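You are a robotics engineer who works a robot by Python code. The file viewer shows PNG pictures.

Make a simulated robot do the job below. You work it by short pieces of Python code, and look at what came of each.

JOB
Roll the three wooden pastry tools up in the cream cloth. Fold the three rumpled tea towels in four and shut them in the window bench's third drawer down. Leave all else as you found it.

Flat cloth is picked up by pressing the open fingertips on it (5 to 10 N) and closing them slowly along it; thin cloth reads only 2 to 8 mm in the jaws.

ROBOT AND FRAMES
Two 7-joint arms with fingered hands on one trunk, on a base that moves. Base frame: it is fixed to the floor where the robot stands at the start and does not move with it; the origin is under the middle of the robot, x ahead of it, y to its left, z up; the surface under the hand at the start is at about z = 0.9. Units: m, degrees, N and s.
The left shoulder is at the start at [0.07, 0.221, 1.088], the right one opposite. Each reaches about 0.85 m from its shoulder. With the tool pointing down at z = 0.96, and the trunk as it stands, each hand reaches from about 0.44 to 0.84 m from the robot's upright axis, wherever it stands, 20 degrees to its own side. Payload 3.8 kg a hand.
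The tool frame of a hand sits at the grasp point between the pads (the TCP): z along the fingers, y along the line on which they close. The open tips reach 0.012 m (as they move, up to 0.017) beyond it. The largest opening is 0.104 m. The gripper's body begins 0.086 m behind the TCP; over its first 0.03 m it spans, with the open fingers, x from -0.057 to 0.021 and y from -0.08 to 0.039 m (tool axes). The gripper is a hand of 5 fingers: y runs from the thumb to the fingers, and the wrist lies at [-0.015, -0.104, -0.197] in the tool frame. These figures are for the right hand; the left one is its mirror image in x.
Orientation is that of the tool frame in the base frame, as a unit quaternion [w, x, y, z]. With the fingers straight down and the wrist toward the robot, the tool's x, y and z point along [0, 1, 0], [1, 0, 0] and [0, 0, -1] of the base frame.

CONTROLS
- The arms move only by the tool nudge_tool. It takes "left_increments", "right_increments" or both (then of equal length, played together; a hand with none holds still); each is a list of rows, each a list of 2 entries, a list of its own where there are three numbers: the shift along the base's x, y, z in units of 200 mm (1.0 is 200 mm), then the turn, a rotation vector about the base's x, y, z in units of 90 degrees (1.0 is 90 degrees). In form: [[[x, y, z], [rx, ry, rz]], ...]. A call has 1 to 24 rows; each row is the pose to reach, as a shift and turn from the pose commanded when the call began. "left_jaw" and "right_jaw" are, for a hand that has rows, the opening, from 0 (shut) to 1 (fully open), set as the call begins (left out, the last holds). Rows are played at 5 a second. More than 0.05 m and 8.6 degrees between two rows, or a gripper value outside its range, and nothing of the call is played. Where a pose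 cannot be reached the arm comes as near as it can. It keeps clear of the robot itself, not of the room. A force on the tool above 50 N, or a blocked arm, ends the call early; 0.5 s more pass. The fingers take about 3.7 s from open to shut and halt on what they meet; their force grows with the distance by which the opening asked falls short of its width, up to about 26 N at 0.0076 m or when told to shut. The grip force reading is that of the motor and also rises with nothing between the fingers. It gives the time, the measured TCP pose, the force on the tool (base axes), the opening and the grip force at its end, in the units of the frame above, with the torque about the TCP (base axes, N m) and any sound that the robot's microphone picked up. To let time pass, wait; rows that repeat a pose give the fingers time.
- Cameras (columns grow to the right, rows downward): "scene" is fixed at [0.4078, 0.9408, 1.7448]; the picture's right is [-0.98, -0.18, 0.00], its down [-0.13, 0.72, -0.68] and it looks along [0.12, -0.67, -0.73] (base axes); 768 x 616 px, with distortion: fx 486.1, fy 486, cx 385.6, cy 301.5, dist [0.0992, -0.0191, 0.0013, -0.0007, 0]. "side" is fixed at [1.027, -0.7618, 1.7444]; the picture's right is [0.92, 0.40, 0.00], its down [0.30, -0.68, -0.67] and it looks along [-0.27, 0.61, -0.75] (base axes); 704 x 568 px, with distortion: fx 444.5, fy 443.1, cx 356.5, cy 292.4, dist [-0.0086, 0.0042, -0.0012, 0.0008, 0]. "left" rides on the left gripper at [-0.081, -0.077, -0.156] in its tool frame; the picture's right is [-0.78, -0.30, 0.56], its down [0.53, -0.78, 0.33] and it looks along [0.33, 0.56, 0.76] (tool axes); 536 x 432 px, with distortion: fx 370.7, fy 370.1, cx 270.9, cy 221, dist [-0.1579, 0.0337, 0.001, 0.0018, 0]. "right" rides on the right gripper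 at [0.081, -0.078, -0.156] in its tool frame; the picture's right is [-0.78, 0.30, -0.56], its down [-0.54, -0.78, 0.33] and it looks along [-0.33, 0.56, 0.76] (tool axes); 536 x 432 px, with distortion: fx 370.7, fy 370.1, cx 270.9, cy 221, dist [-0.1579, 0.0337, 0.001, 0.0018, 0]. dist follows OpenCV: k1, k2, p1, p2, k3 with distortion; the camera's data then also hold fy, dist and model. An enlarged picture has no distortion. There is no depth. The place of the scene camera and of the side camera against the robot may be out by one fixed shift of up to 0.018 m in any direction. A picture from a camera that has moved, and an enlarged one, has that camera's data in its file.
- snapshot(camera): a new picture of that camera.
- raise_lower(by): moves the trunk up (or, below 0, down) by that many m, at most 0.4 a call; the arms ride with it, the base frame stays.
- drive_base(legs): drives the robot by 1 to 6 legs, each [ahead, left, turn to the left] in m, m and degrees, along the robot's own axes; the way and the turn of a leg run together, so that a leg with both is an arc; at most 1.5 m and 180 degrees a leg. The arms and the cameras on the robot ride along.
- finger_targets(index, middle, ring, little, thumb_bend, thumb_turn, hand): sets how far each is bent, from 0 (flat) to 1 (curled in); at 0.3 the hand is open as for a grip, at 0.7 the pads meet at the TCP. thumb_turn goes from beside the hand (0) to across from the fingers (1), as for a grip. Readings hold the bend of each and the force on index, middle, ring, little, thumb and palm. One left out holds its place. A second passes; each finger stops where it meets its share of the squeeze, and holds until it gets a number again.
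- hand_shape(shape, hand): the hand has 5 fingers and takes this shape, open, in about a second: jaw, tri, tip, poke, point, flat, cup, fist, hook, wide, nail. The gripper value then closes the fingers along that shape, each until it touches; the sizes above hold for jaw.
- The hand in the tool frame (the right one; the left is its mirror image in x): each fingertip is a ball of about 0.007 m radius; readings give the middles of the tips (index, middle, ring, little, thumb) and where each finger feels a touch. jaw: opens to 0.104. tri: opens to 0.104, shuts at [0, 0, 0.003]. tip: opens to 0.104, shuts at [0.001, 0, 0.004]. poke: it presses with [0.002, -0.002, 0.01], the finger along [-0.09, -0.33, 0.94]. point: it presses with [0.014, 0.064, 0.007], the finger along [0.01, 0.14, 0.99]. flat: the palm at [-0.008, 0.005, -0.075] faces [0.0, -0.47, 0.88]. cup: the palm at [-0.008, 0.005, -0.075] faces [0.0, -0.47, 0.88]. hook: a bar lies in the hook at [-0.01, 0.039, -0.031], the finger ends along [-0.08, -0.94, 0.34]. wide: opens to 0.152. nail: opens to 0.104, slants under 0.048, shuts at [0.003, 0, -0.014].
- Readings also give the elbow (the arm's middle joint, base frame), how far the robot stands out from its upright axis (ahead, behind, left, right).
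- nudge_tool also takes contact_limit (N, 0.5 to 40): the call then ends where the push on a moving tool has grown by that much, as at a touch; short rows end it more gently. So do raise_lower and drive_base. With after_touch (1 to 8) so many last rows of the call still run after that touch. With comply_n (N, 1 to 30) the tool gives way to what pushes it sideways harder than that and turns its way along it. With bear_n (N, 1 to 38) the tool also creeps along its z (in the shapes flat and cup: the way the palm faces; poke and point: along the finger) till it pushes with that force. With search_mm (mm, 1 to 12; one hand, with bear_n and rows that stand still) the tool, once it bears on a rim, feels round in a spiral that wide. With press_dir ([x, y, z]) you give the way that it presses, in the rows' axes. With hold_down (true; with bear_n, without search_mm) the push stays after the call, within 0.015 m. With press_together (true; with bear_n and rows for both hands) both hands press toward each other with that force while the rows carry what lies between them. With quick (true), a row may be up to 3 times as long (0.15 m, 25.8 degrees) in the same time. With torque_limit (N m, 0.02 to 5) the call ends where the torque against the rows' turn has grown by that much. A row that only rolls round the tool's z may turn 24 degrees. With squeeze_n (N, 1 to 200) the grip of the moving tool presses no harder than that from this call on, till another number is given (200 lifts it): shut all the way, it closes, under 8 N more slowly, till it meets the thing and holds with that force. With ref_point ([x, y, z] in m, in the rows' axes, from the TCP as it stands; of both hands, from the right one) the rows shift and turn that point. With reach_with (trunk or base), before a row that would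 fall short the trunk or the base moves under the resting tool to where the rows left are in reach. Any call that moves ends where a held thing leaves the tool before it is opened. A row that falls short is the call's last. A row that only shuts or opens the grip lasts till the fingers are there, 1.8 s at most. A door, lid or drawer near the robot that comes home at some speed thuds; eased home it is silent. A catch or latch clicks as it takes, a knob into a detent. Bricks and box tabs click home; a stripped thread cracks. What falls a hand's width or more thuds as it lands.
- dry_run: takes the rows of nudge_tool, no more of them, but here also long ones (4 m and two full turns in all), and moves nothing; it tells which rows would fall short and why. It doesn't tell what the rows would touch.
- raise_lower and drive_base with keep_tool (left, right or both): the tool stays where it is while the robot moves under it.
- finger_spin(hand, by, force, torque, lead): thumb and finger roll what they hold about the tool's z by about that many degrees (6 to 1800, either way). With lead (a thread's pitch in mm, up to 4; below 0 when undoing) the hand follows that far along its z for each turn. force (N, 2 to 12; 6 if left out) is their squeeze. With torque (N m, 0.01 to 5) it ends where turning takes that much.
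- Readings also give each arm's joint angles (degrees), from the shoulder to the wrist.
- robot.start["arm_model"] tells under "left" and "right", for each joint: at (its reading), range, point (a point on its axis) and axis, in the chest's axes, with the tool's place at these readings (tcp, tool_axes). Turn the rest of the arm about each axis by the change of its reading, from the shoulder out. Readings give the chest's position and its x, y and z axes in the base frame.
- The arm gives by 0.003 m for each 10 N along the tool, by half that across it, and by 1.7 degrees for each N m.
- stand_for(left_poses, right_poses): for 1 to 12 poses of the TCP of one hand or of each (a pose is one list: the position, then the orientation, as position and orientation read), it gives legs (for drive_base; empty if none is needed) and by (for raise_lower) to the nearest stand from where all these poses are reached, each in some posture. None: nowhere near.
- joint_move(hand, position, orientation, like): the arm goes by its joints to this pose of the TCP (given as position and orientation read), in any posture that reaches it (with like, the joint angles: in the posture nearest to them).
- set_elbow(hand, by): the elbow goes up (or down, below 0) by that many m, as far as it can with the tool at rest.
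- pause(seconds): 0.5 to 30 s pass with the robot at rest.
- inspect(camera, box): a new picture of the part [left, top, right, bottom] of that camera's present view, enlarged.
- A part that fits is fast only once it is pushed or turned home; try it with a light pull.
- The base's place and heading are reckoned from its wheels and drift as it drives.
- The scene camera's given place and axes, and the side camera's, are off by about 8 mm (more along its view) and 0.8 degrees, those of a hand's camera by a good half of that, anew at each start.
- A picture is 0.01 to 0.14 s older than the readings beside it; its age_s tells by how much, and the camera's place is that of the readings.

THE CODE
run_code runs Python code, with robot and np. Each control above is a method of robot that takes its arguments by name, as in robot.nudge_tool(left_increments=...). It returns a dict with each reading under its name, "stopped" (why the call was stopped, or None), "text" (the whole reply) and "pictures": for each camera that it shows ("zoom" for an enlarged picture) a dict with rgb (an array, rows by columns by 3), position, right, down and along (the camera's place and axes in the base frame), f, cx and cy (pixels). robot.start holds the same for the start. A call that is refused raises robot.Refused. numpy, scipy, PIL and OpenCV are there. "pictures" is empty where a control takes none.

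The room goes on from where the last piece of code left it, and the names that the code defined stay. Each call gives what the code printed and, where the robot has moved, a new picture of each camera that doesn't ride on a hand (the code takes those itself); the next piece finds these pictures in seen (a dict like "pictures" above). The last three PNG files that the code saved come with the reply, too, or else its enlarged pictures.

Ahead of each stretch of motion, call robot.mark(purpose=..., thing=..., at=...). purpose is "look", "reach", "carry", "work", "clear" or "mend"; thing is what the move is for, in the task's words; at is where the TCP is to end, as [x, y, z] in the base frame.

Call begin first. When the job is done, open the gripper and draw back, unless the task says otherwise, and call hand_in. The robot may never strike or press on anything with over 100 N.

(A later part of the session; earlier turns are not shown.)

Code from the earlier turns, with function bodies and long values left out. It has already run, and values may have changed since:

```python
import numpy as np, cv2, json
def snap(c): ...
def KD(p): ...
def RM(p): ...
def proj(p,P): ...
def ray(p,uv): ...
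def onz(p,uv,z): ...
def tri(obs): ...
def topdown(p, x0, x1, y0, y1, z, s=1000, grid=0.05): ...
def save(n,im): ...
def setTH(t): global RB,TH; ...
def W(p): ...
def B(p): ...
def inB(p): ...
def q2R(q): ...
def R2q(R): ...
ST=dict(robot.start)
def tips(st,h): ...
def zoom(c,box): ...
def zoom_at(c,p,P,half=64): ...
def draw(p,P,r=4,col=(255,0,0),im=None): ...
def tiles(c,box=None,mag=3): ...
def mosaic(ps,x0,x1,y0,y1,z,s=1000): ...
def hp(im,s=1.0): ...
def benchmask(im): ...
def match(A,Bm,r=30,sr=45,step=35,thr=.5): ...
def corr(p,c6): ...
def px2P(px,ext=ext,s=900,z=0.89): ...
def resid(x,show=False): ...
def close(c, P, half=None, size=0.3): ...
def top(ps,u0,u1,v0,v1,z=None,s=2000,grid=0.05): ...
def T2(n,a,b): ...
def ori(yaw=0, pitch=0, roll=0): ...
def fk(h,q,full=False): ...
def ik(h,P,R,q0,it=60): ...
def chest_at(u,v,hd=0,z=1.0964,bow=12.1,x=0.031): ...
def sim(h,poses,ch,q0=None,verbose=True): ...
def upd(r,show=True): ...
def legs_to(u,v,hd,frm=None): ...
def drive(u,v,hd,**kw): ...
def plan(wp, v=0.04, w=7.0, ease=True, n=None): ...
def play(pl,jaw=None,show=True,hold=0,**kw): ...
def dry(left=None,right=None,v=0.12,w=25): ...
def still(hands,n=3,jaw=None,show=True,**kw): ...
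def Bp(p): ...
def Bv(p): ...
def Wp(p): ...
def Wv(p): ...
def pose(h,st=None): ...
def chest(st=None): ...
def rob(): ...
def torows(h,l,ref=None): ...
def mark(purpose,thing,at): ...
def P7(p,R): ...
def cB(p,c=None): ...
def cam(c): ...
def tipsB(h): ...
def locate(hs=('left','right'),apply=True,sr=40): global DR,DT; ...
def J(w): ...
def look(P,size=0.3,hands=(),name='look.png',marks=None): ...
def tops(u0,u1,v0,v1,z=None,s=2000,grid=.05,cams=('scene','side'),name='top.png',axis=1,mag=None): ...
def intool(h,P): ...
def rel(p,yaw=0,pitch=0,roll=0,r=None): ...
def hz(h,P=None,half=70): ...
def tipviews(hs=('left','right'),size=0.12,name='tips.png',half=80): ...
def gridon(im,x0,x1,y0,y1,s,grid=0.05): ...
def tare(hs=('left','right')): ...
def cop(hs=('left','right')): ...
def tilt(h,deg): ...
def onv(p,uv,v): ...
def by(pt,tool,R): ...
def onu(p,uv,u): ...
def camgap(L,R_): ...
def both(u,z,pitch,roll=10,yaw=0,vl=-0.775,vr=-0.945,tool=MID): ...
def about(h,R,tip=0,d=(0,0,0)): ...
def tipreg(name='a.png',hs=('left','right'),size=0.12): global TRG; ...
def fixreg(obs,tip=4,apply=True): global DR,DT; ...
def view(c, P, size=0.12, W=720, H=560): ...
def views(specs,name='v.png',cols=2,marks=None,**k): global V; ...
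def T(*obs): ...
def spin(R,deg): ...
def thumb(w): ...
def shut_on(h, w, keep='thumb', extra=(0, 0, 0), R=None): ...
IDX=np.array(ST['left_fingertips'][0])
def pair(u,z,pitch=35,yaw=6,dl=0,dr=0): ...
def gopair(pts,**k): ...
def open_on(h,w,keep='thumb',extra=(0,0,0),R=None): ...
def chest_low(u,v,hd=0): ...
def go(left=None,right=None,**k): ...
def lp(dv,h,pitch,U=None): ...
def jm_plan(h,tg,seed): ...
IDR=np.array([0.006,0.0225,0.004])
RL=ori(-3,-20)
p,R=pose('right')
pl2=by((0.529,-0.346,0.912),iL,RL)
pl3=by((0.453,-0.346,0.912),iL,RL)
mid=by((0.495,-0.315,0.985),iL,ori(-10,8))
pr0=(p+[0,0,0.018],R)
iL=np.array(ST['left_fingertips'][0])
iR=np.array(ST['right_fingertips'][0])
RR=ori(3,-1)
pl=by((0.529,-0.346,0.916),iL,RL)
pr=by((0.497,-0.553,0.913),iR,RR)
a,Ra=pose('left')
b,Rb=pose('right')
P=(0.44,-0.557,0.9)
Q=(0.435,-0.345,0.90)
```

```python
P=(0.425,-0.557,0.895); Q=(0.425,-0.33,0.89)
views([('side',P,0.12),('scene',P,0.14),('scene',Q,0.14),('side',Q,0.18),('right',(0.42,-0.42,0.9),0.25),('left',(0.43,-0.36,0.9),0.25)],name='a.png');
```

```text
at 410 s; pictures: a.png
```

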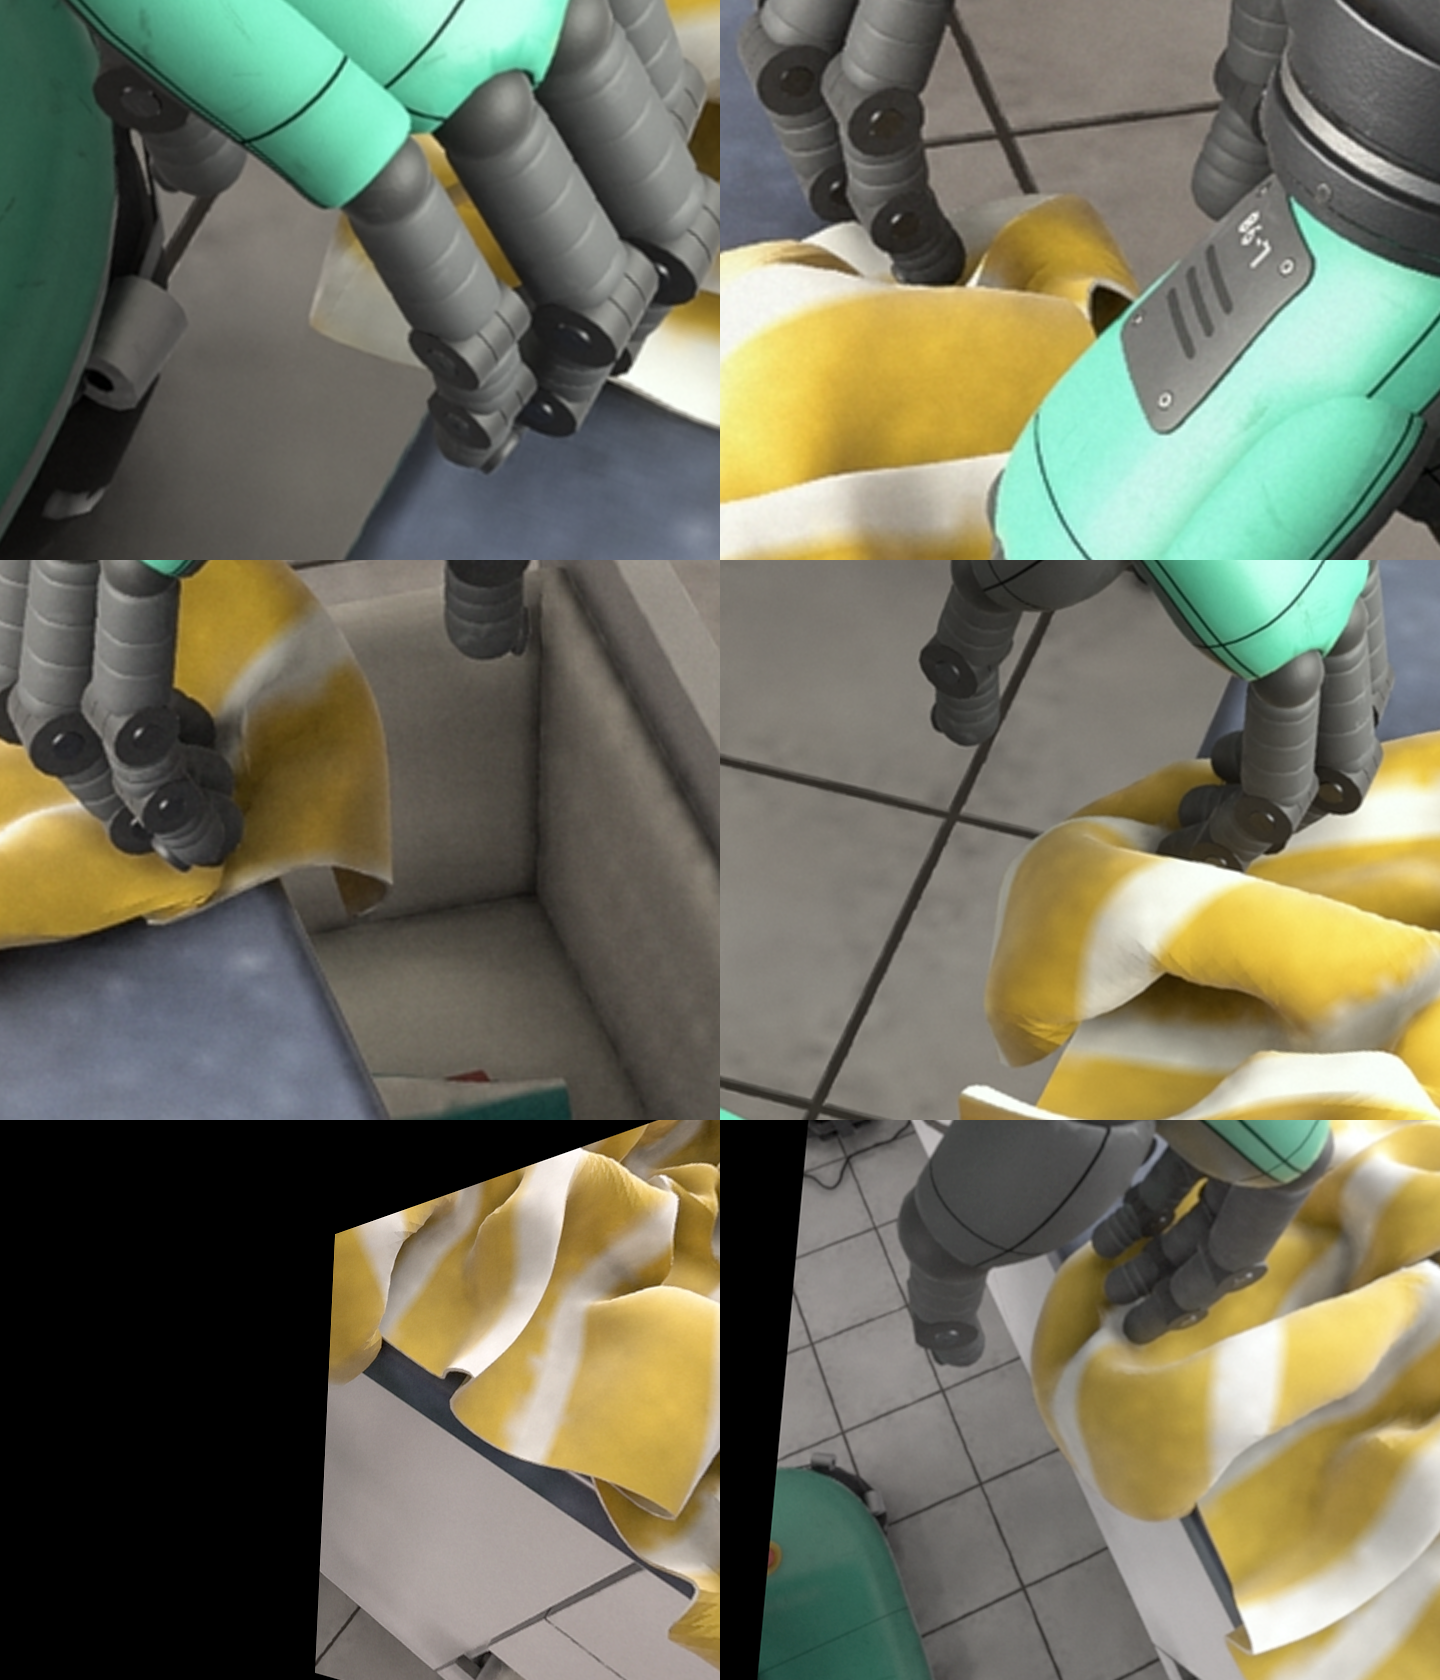

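```python
a,Ra=pose('left'); b,Rb=pose('right')
mark('work','yellow tea towel',a+[0.045,0.06,0])
go(left=[(a+[0.0,0.03,0],RL),(a+[0.045,0.06,0],RL)],right=[(b+[-0.002,-0.015,0],RR),(b+[0.028,-0.025,0],RR)],v=0.011,bear_n=4,press_dir=[0,0,-1])
print(tipsB('left').round(4)[[0,1,4]],tipsB('right').round(4)[[0,1,4]])
P=(0.455,-0.58,0.9); Q=(0.46,-0.285,0.90)
views([('side',P,0.16),('right',P,0.14),('scene',Q,0.18),('left',Q,0.18)],name='a.png');
```

```text
t 412.1 stopped: None | rob [-0.062 -0.347 -0.06 ] chest [-0.068 -0.344  1.216]
  left [ 0.474  -0.2797  0.9245] ypr [ -3.1 -20.   -0.1] F [-0.2 -0.8  3.6] w 0.0495 g 0.1 [0.0, 0.0, 0.1, 0.1, 0.1, 0.0] [84, 29, -87, 85, 67, -77, 55]
  right [ 0.4529 -0.5847  0.9132] ypr [ 3.2 -1.2  0. ] F [-1.2  0.   5.1] w 0.0486 g 0.1 [0.0, 0.1, 0.0, 0.1, 0.0, 0.1] [20, 25, -8, 112, 22, -87, 13]
[[ 0.5029 -0.2874  0.9114]
 [ 0.503  -0.2707  0.9101]
 [ 0.4439 -0.2776  0.9322]] [[ 0.4837 -0.5778  0.9088]
 [ 0.484  -0.5945  0.9084]
 [ 0.4211 -0.5865  0.9103]]
at 412 s; pictures: scene, side, a.png
```

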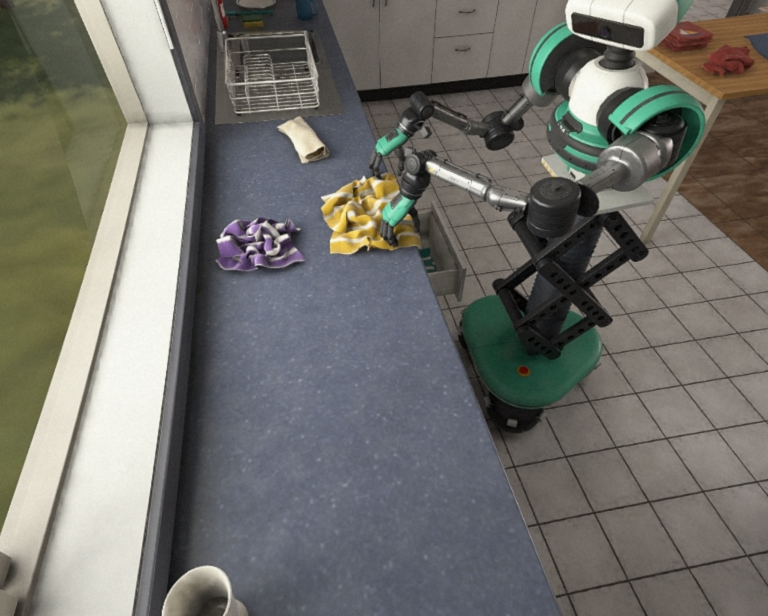

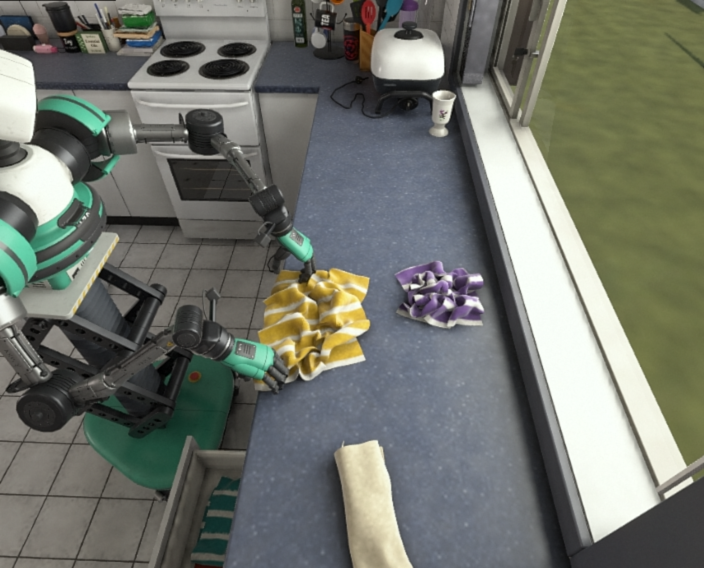

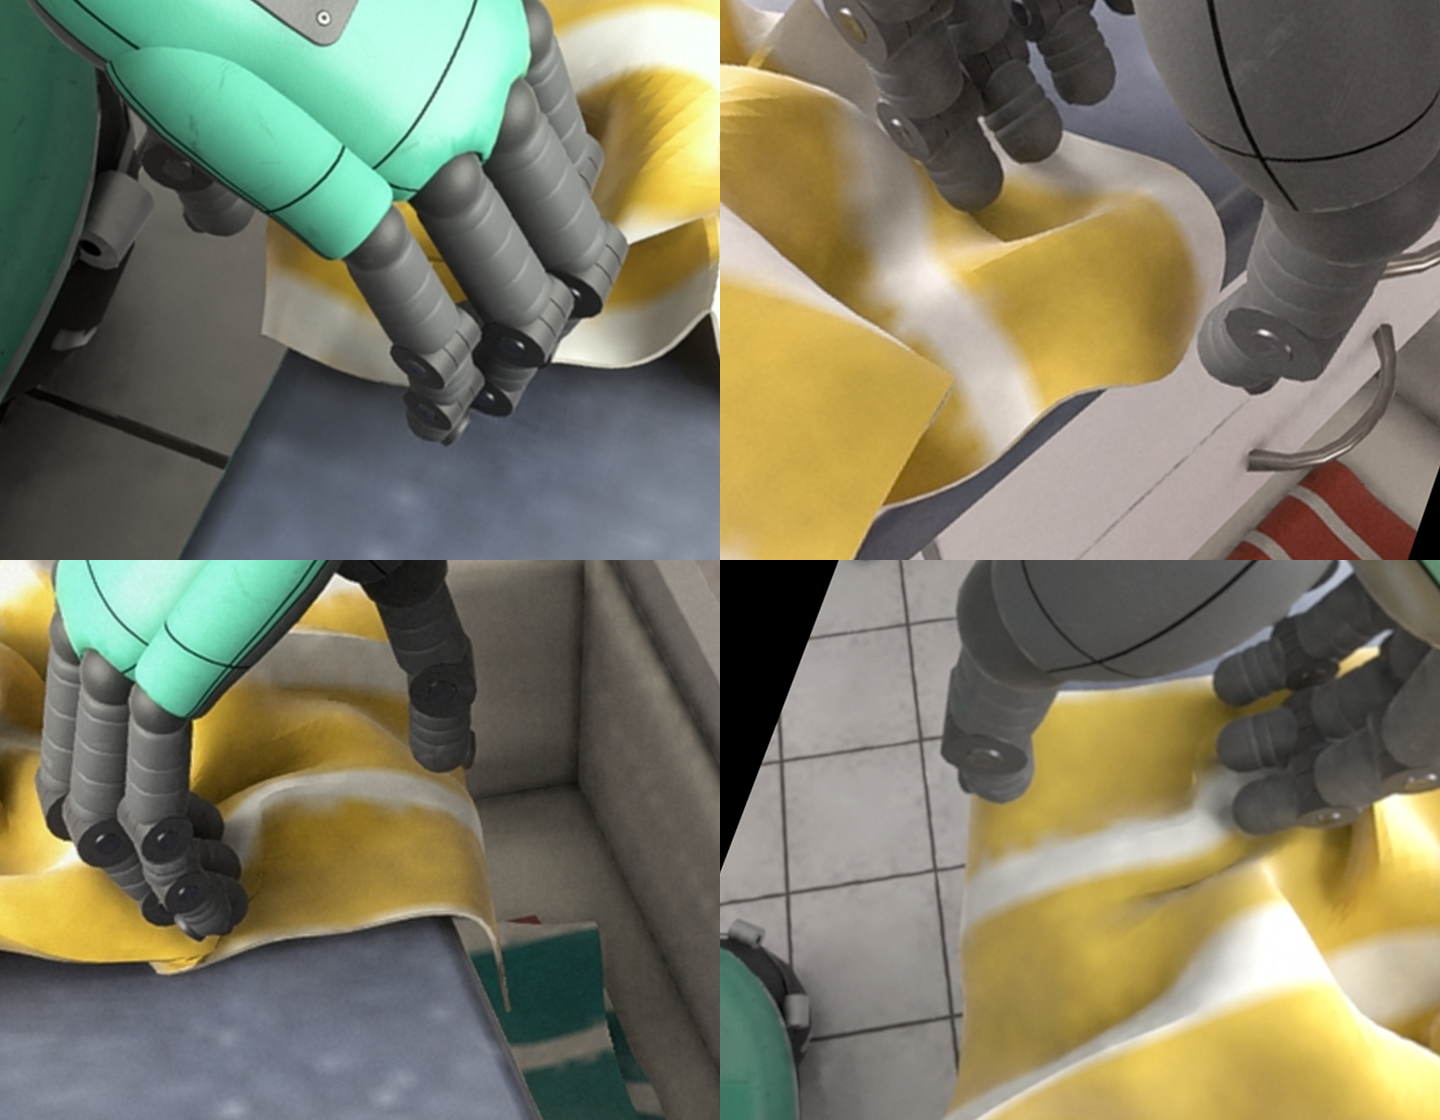

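```python
P=(0.44,-0.59,0.895); Q=(0.44,-0.26,0.89)
views([('scene',P,0.12),('right',P,0.10),('scene',Q,0.12),('side',Q,0.14)],name='a.png',marks=[(0.447,v,0.903) for v in(-0.6,-0.58,-0.56,-0.25,-0.27,-0.29)]+[(0.44,-0.255,z) for z in (0.89,0.88,0.87,0.86)]);
```

```text
at 412 s; pictures: a.png
```

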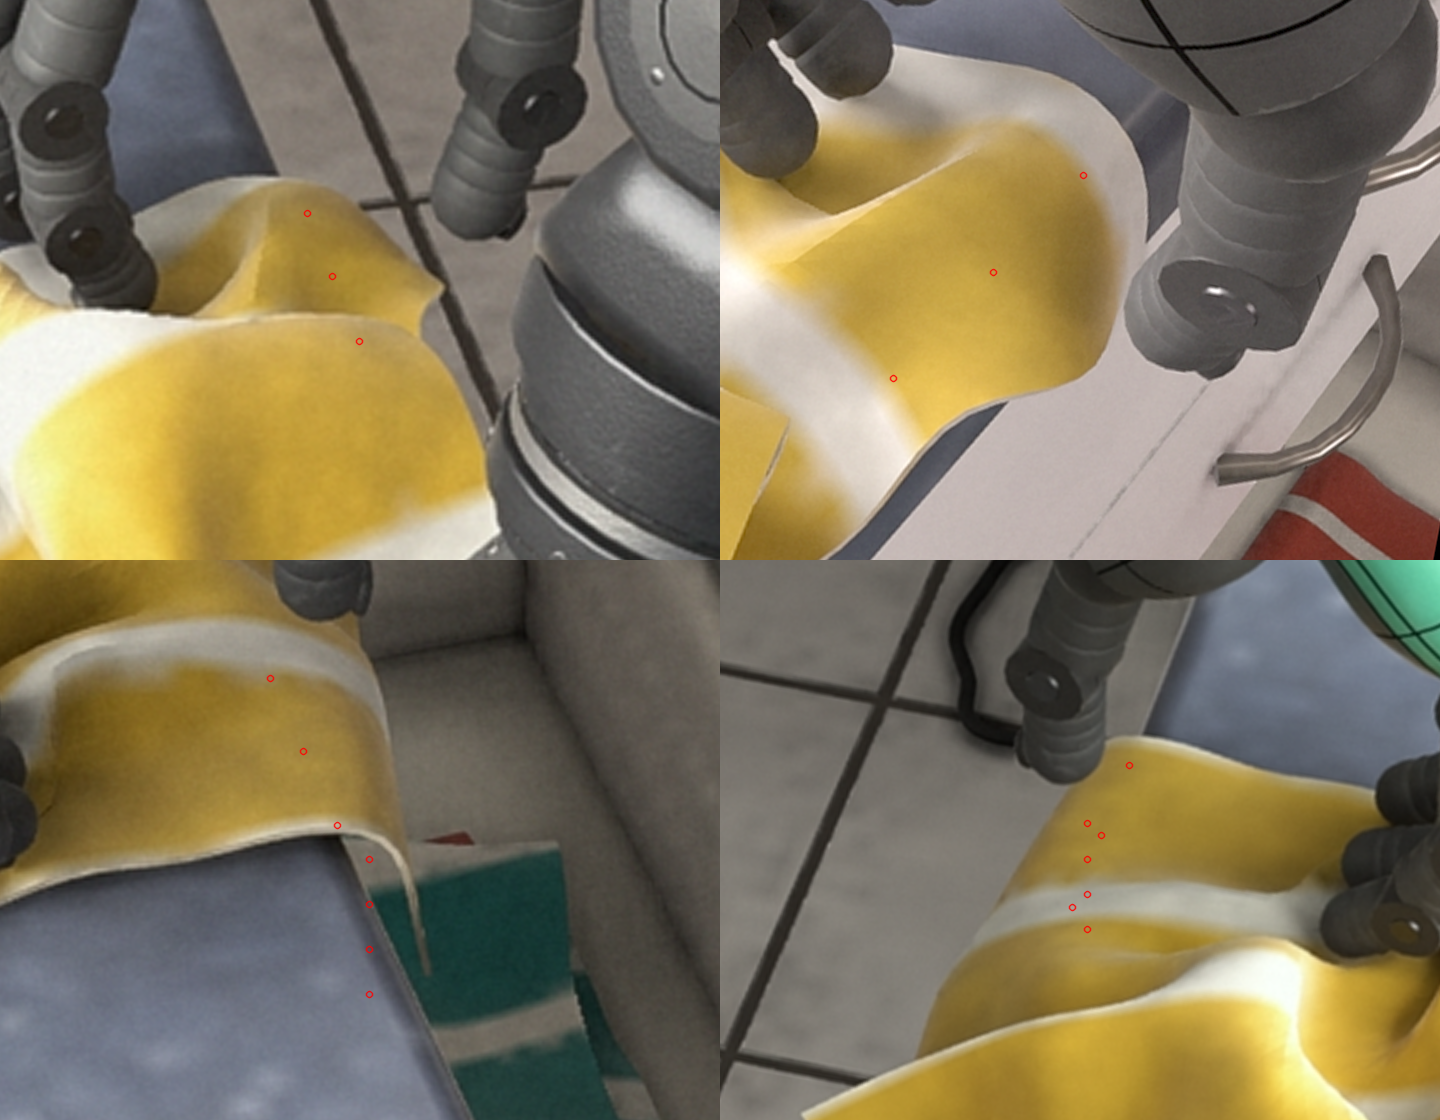

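```python
a,Ra=pose('left'); b,Rb=pose('right')
go(left=[(a+[0.021,0.004,0],RL)],right=[(b+[0.011,-0.002,0],RR)],v=0.008,bear_n=4,press_dir=[0,0,-1])
tl,tr=tipsB('left'),tipsB('right'); print(tl.round(4)[[0,1,4]],tr.round(4)[[0,1,4]])
a,Ra=pose('left'); b,Rb=pose('right')
iL=np.array([-0.006,0.026,0.004]); iR=np.array([0.006,0.026,0.004])
L1=[(a+[0,0,0.018],RL),by((0.49,-0.282,0.95),iL,ori(-6,10)),by((0.458,-0.279,0.942),iL,ori(-6,48))]
R1=[(b+[0,0,0.018],RR),by((0.475,-0.584,0.945),iR,ori(6,22)),by((0.458,-0.585,0.942),iR,ori(6,48))]
mark('reach','yellow tea towel',L1[-1][0])
go(left=L1,right=R1,jaw={'left':J(0.036),'right':J(0.036)},v=0.02)
tl,tr=tipsB('left'),tipsB('right'); print(tl.round(4)[[0,1,4]],tr.round(4)[[0,1,4]])
P=(0.445,-0.59,0.905); Q=(0.445,-0.27,0.905)
views([('scene',P,0.14),('right',P,0.14),('scene',Q,0.14),('left',Q,0.14)],name='a.png');
```

```text
t 413.8 stopped: None | rob [-0.062 -0.347 -0.06 ] chest [-0.068 -0.343  1.216]
  left [ 0.4952 -0.275   0.9245] ypr [ -3.1 -20.   -0. ] F [-0.3 -0.1  4.1] w 0.0484 g 0.1 [0.0, 0.0, 0.0, 0.0, 0.1, 0.1] [84, 27, -86, 79, 68, -76, 51]
  right [ 0.4635 -0.5859  0.9129] ypr [ 2.8 -0.9 -0.1] F [-0.6  0.8  3.2] w 0.0488 g 0.0 [0.0, 0.1, 0.0, 0.0, 0.1, 0.0] [22, 24, -8, 110, 21, -86, 13]
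[[ 0.5226 -0.2834  0.9102]
 [ 0.5235 -0.2656  0.91  ]
 [ 0.4651 -0.2729  0.9322]] [[ 0.4943 -0.5792  0.9087]
 [ 0.4945 -0.5959  0.9083]
 [ 0.4316 -0.5876  0.9098]]
t 417.0 stopped: None | rob [-0.062 -0.347 -0.06 ] chest [-0.067 -0.344  1.216]
  left [ 0.438  -0.2713  0.9233] ypr [-5.9 47.6  0. ] F [ 0.5 -0.4  0.3] w 0.0361 g 0.0 [0.0, 0.0, 0.0, 0.1, 0.0, 0.0] [64, 46, -103, 120, -36, -76, 107]
  right [ 0.4388 -0.5931  0.9231] ypr [ 6.  47.4 -0. ] F [2.2 1.3 0.8] w 0.0367 g 0.2 [0.0, 0.0, 0.0, 0.0, 0.1, 0.1] [-17, 19, 3, 122, 15, -16, 4]
[[ 0.4574 -0.2793  0.9384]
 [ 0.4585 -0.2625  0.9393]
 [ 0.4238 -0.2701  0.9023]] [[ 0.458  -0.5857  0.9392]
 [ 0.4594 -0.6024  0.9395]
 [ 0.4234 -0.5944  0.9023]]
at 417 s; pictures: scene, side, a.png
```

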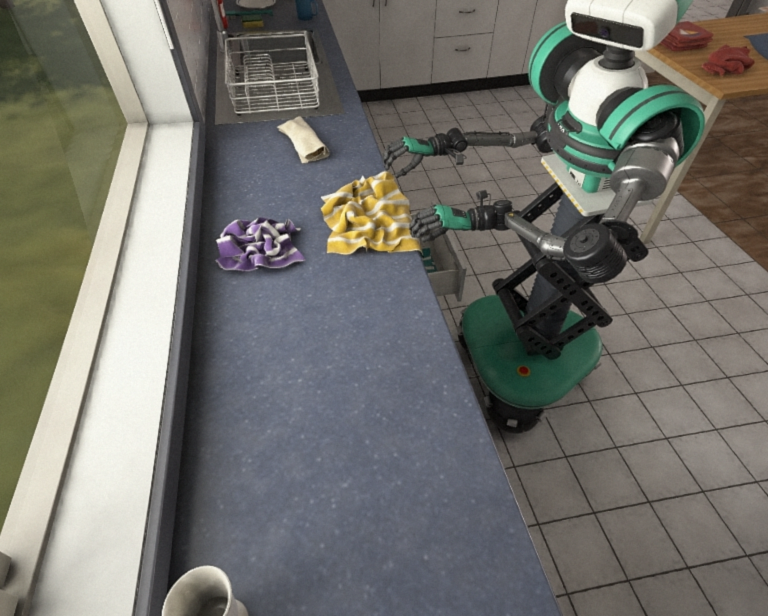

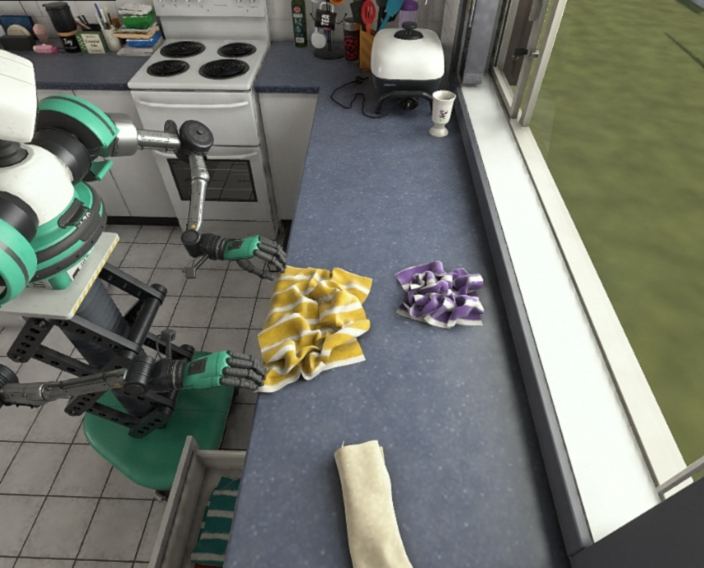

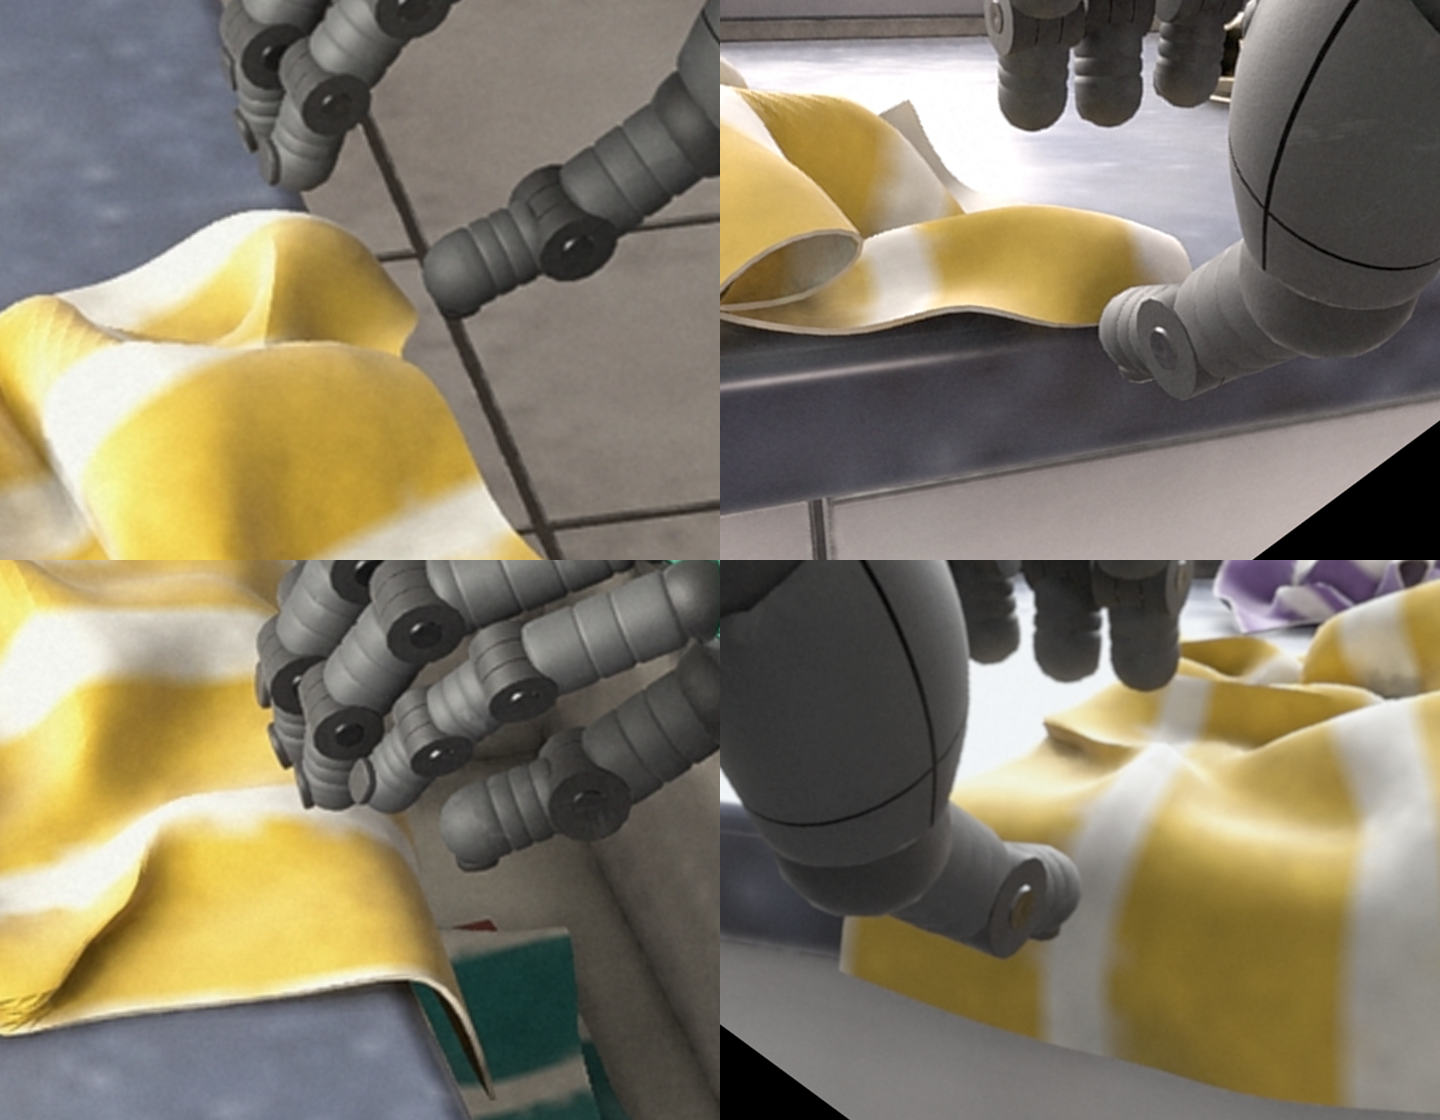

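```python
T((2,492,1098),(3,843,970))
P=(0.445,-0.59,0.905); Q=(0.445,-0.25,0.9)
views([('scene',P,0.10),('side',P,0.10),('right',P,0.10),('side',Q,0.12)],name='a.png',marks=[(0.447,v,0.903) for v in(-0.61,-0.6,-0.59,-0.58,-0.57,-0.56,-0.23,-0.24,-0.25,-0.26)]);
```

```text
[ 0.4324 -0.2225  0.8754] [0. 0.]
at 417 s; pictures: a.png
```

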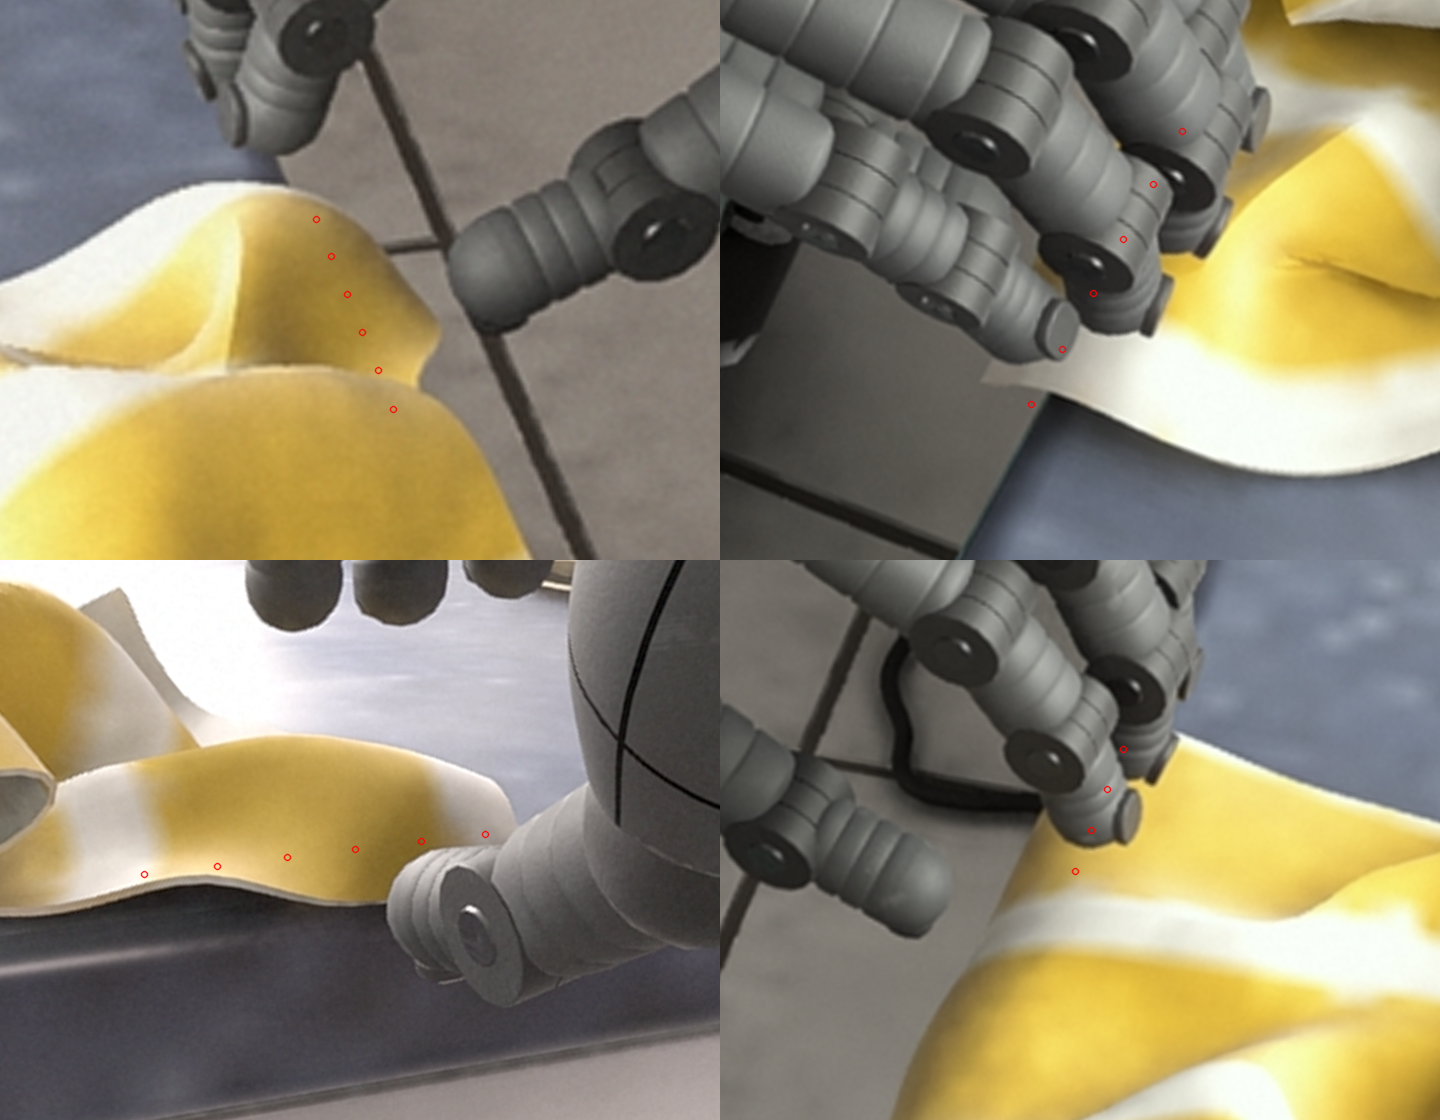

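```python
RL=ori(-6,48); RR=ori(6,48)
iL=np.array([-0.006,0.0352,0.003]); iR=np.array(ST['right_fingertips'][0])
pl=by((0.452,-0.252,0.914),iL,RL); pr=by((0.466,-0.584,0.912),iR,RR)
mark('reach','yellow tea towel',pl[0])
go(left=[(pl[0]+[-0.003,-0.003,0.018],RL),pl],right=[(pr[0]+[0,0,0.018],RR),pr],jaw={'left':J(0.055)},v=0.01)
still(['left','right'],n=2,bear_n=4,press_dir=[0,0,-1])
print(tipsB('left').round(4)[[0,1,4]],tipsB('right').round(4)[[0,1,4]])
a,Ra=pose('left'); b,Rb=pose('right')
mark('work','yellow tea towel',a+[0.018,0,0])
go(left=[(a+[0.018,0,0],RL)],right=[(b+[-0.009,0,0],RR)],v=0.006,bear_n=4,press_dir=[0,0,-1])
print(tipsB('left').round(4)[[0,1,4]],tipsB('right').round(4)[[0,1,4]])
P=(0.445,-0.59,0.9); Q=(0.445,-0.245,0.9)
views([('scene',P,0.12),('right',P,0.12),('scene',Q,0.12),('left',Q,0.12)],name='a.png');
```

```text
t 418.9 stopped: None | rob [-0.062 -0.347 -0.06 ] chest [-0.067 -0.344  1.216]
  left [ 0.4276 -0.2437  0.89  ] ypr [-5.8 48.1  0. ] F [ 0.1 -0.7  0.2] w 0.0533 g 0.0 [0.0, 0.0, 0.0, 0.1, 0.0, 0.0] [61, 50, -106, 118, -43, -75, 113]
  right [ 0.4474 -0.591   0.8961] ypr [ 5.9 48.2  0.3] F [2.1 1.4 0.9] w 0.0367 g 0.1 [0.0, 0.0, 0.1, 0.0, 0.1, 0.0] [-15, 18, 2, 117, 14, -11, 4]
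t 419.6 stopped: None | rob [-0.062 -0.347 -0.06 ] chest [-0.067 -0.344  1.216]
  left [ 0.4273 -0.2434  0.8871] ypr [-5.9 48.2  0.1] F [-0.  -0.5  0.9] w 0.0537 g 0.0 [0.1, 0.1, 0.1, 0.0, 0.1, 0.0] [61, 49, -106, 118, -43, -74, 113]
  right [ 0.4473 -0.5913  0.895 ] ypr [ 5.9 48.2  0.3] F [2.1 1.5 0.8] w 0.0367 g 0.1 [0.0, 0.0, 0.0, 0.0, 0.1, 0.0] [-15, 18, 2, 117, 14, -11, 4]
[[ 0.452  -0.2519  0.9097]
 [ 0.4546 -0.2355  0.9108]
 [ 0.4064 -0.2411  0.859 ]] [[ 0.4663 -0.5841  0.9114]
 [ 0.4677 -0.6008  0.9116]
 [ 0.4321 -0.5925  0.874 ]]
t 421.4 stopped: None | rob [-0.062 -0.347 -0.06 ] chest [-0.068 -0.344  1.216]
  left [ 0.4448 -0.2432  0.8862] ypr [-5.8 48.5  0.1] F [ 0.2 -0.3  3.9] w 0.0553 g 0.1 [0.0, 0.1, 0.0, 0.1, 0.0, 0.0] [62, 48, -105, 115, -43, -72, 114]
  right [ 0.4384 -0.5916  0.8901] ypr [ 6.  48.3 -0.3] F [3.  1.5 4. ] w 0.0378 g 0.0 [0.0, 0.1, 0.0, 0.1, 0.1, 0.0] [-17, 18, 2, 117, 14, -10, 4]
[[ 0.4704 -0.253   0.9093]
 [ 0.4726 -0.2346  0.9104]
 [ 0.4239 -0.241   0.858 ]] [[ 0.4589 -0.5842  0.9062]
 [ 0.4599 -0.6009  0.9065]
 [ 0.4233 -0.593   0.869 ]]
at 421 s; pictures: scene, side, a.png
```

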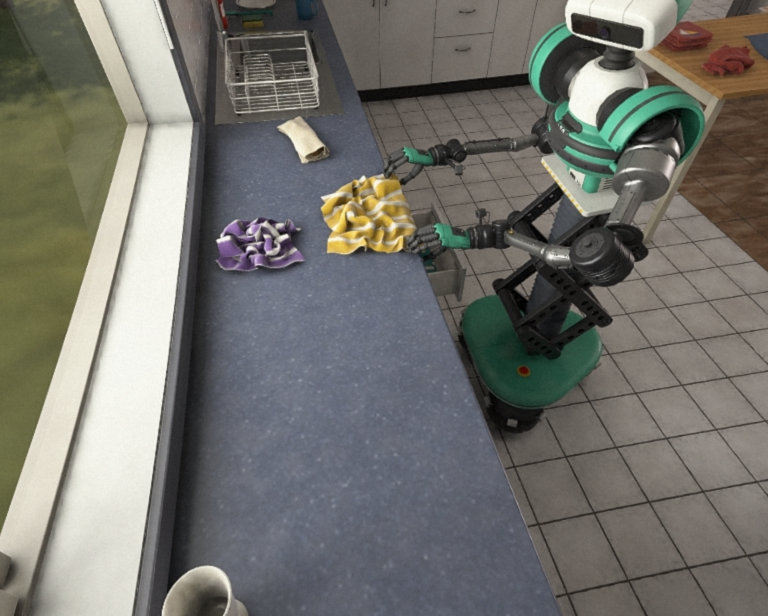

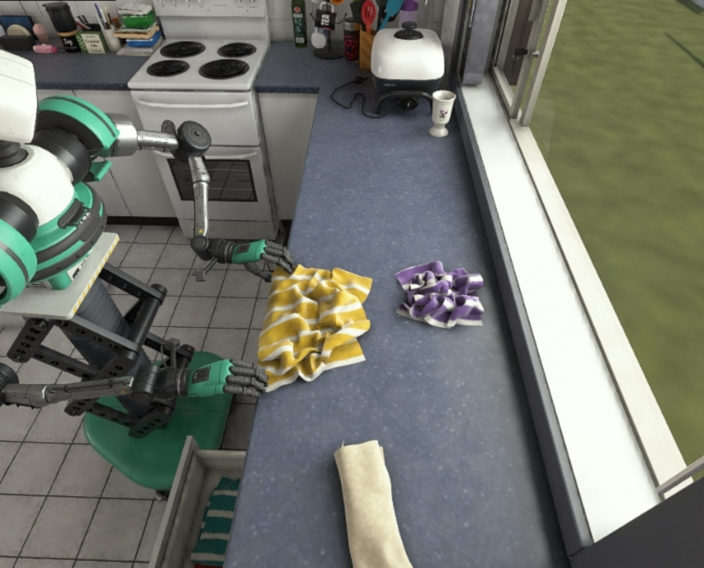

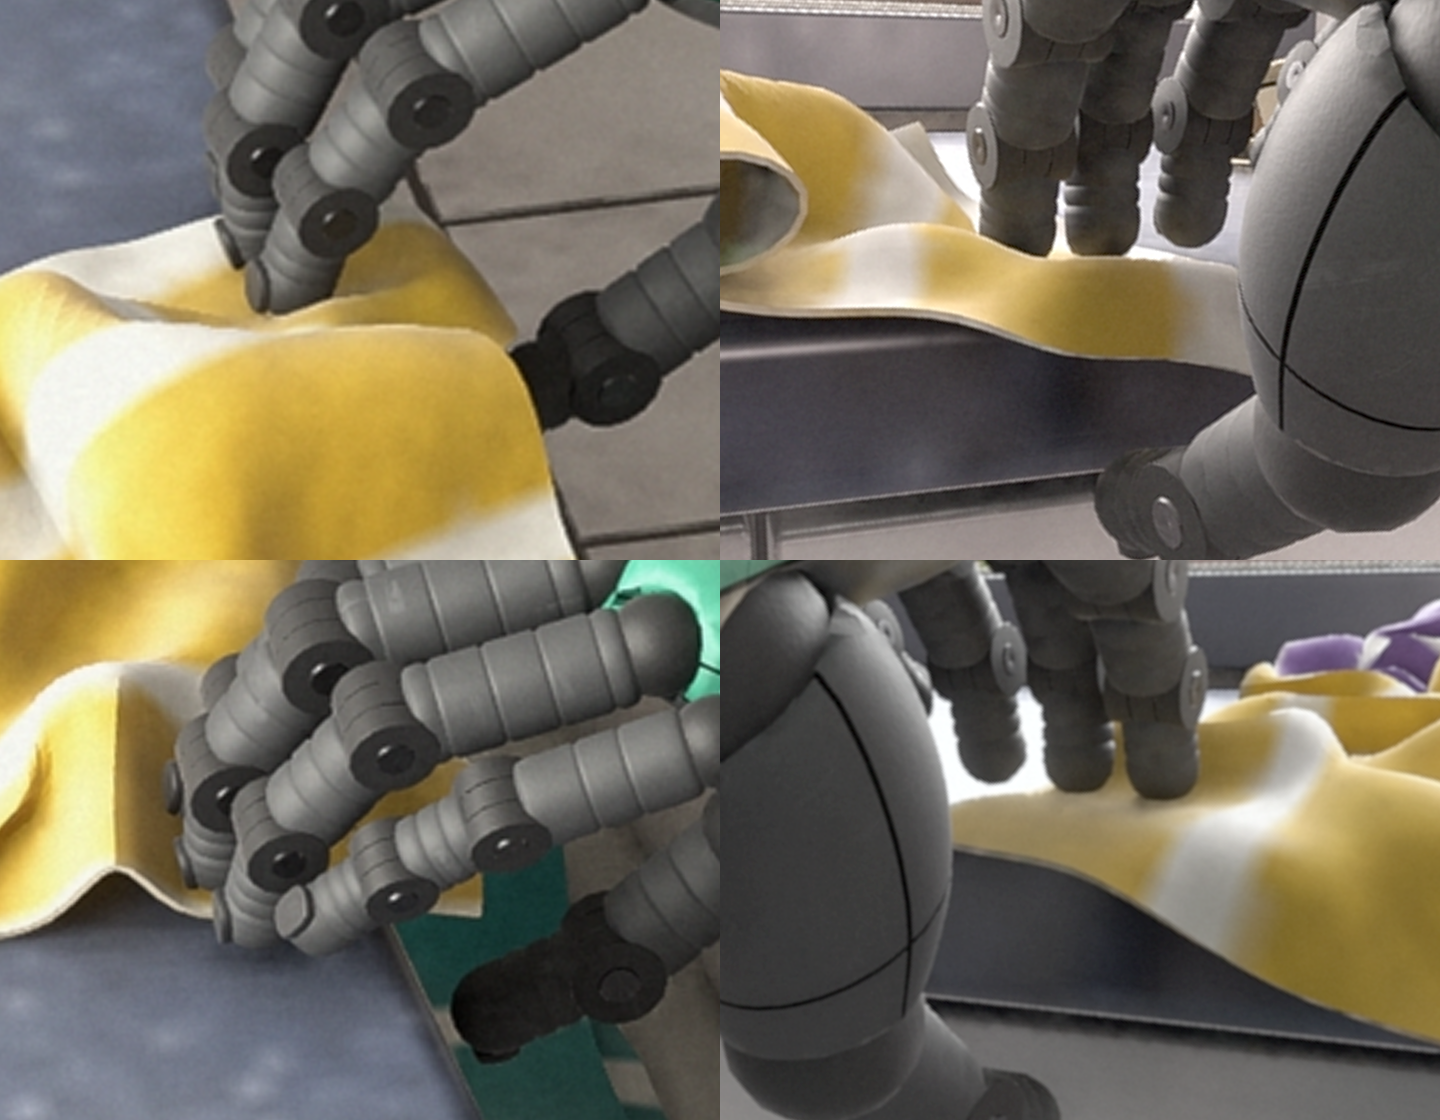

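```python
a,Ra=pose('left'); b,Rb=pose('right')
tL=np.array(ST['right_fingertips'][4])*[-1,1,1]; tR=np.array(ST['right_fingertips'][4])
go(left=[(a+[-0.004,0,0],RL)],v=0.004,bear_n=4,press_dir=[0,0,-1],show=False)
a,Ra=pose('left')
L=[(a+[0.001,0,0.009],RL),by((0.436,-0.2425,0.882),tL,RL),by((0.437,-0.2425,0.909),tL,RL)]
R_=[(b+[0.002,0,0.007],RR),by((0.436,-0.593,0.878),tR,RR),by((0.437,-0.593,0.906),tR,RR)]
mark('reach','yellow tea towel',L[-1][0])
go(left=L,right=R_,jaw={'left':J(0.037)},v=0.009)
print(tipsB('left').round(4)[[0,1,4]],tipsB('right').round(4)[[0,1,4]])
P=(0.445,-0.59,0.91); Q=(0.445,-0.245,0.91)
views([('scene',P,0.12),('right',P,0.12),('scene',Q,0.12),('left',Q,0.12)],name='a.png');
```

```text
t 424.1 stopped: None | rob [-0.062 -0.347 -0.06 ] chest [-0.067 -0.344  1.216]
  left [ 0.451  -0.2437  0.9279] ypr [-6.2 47.4 -0.3] F [ 0.2 -0.7 -0.2] w 0.038 g 0.0 [0.0, 0.0, 0.0, 0.0, 0.0, 0.0] [64, 52, -102, 121, -36, -70, 108]
  right [ 0.4524 -0.5912  0.9241] ypr [ 6.1 47.7 -0.1] F [2.2 1.7 0.4] w 0.0359 g 0.1 [0.0, 0.1, 0.0, 0.0, 0.1, 0.1] [-14, 19, 2, 121, 15, -17, 4]
[[ 0.4711 -0.2521  0.9443]
 [ 0.4729 -0.2349  0.9444]
 [ 0.4358 -0.2426  0.907 ]] [[ 0.4717 -0.5829  0.9398]
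 [ 0.4736 -0.6004  0.94  ]
 [ 0.4371 -0.5926  0.9032]]
at 424 s; pictures: scene, side, a.png
```

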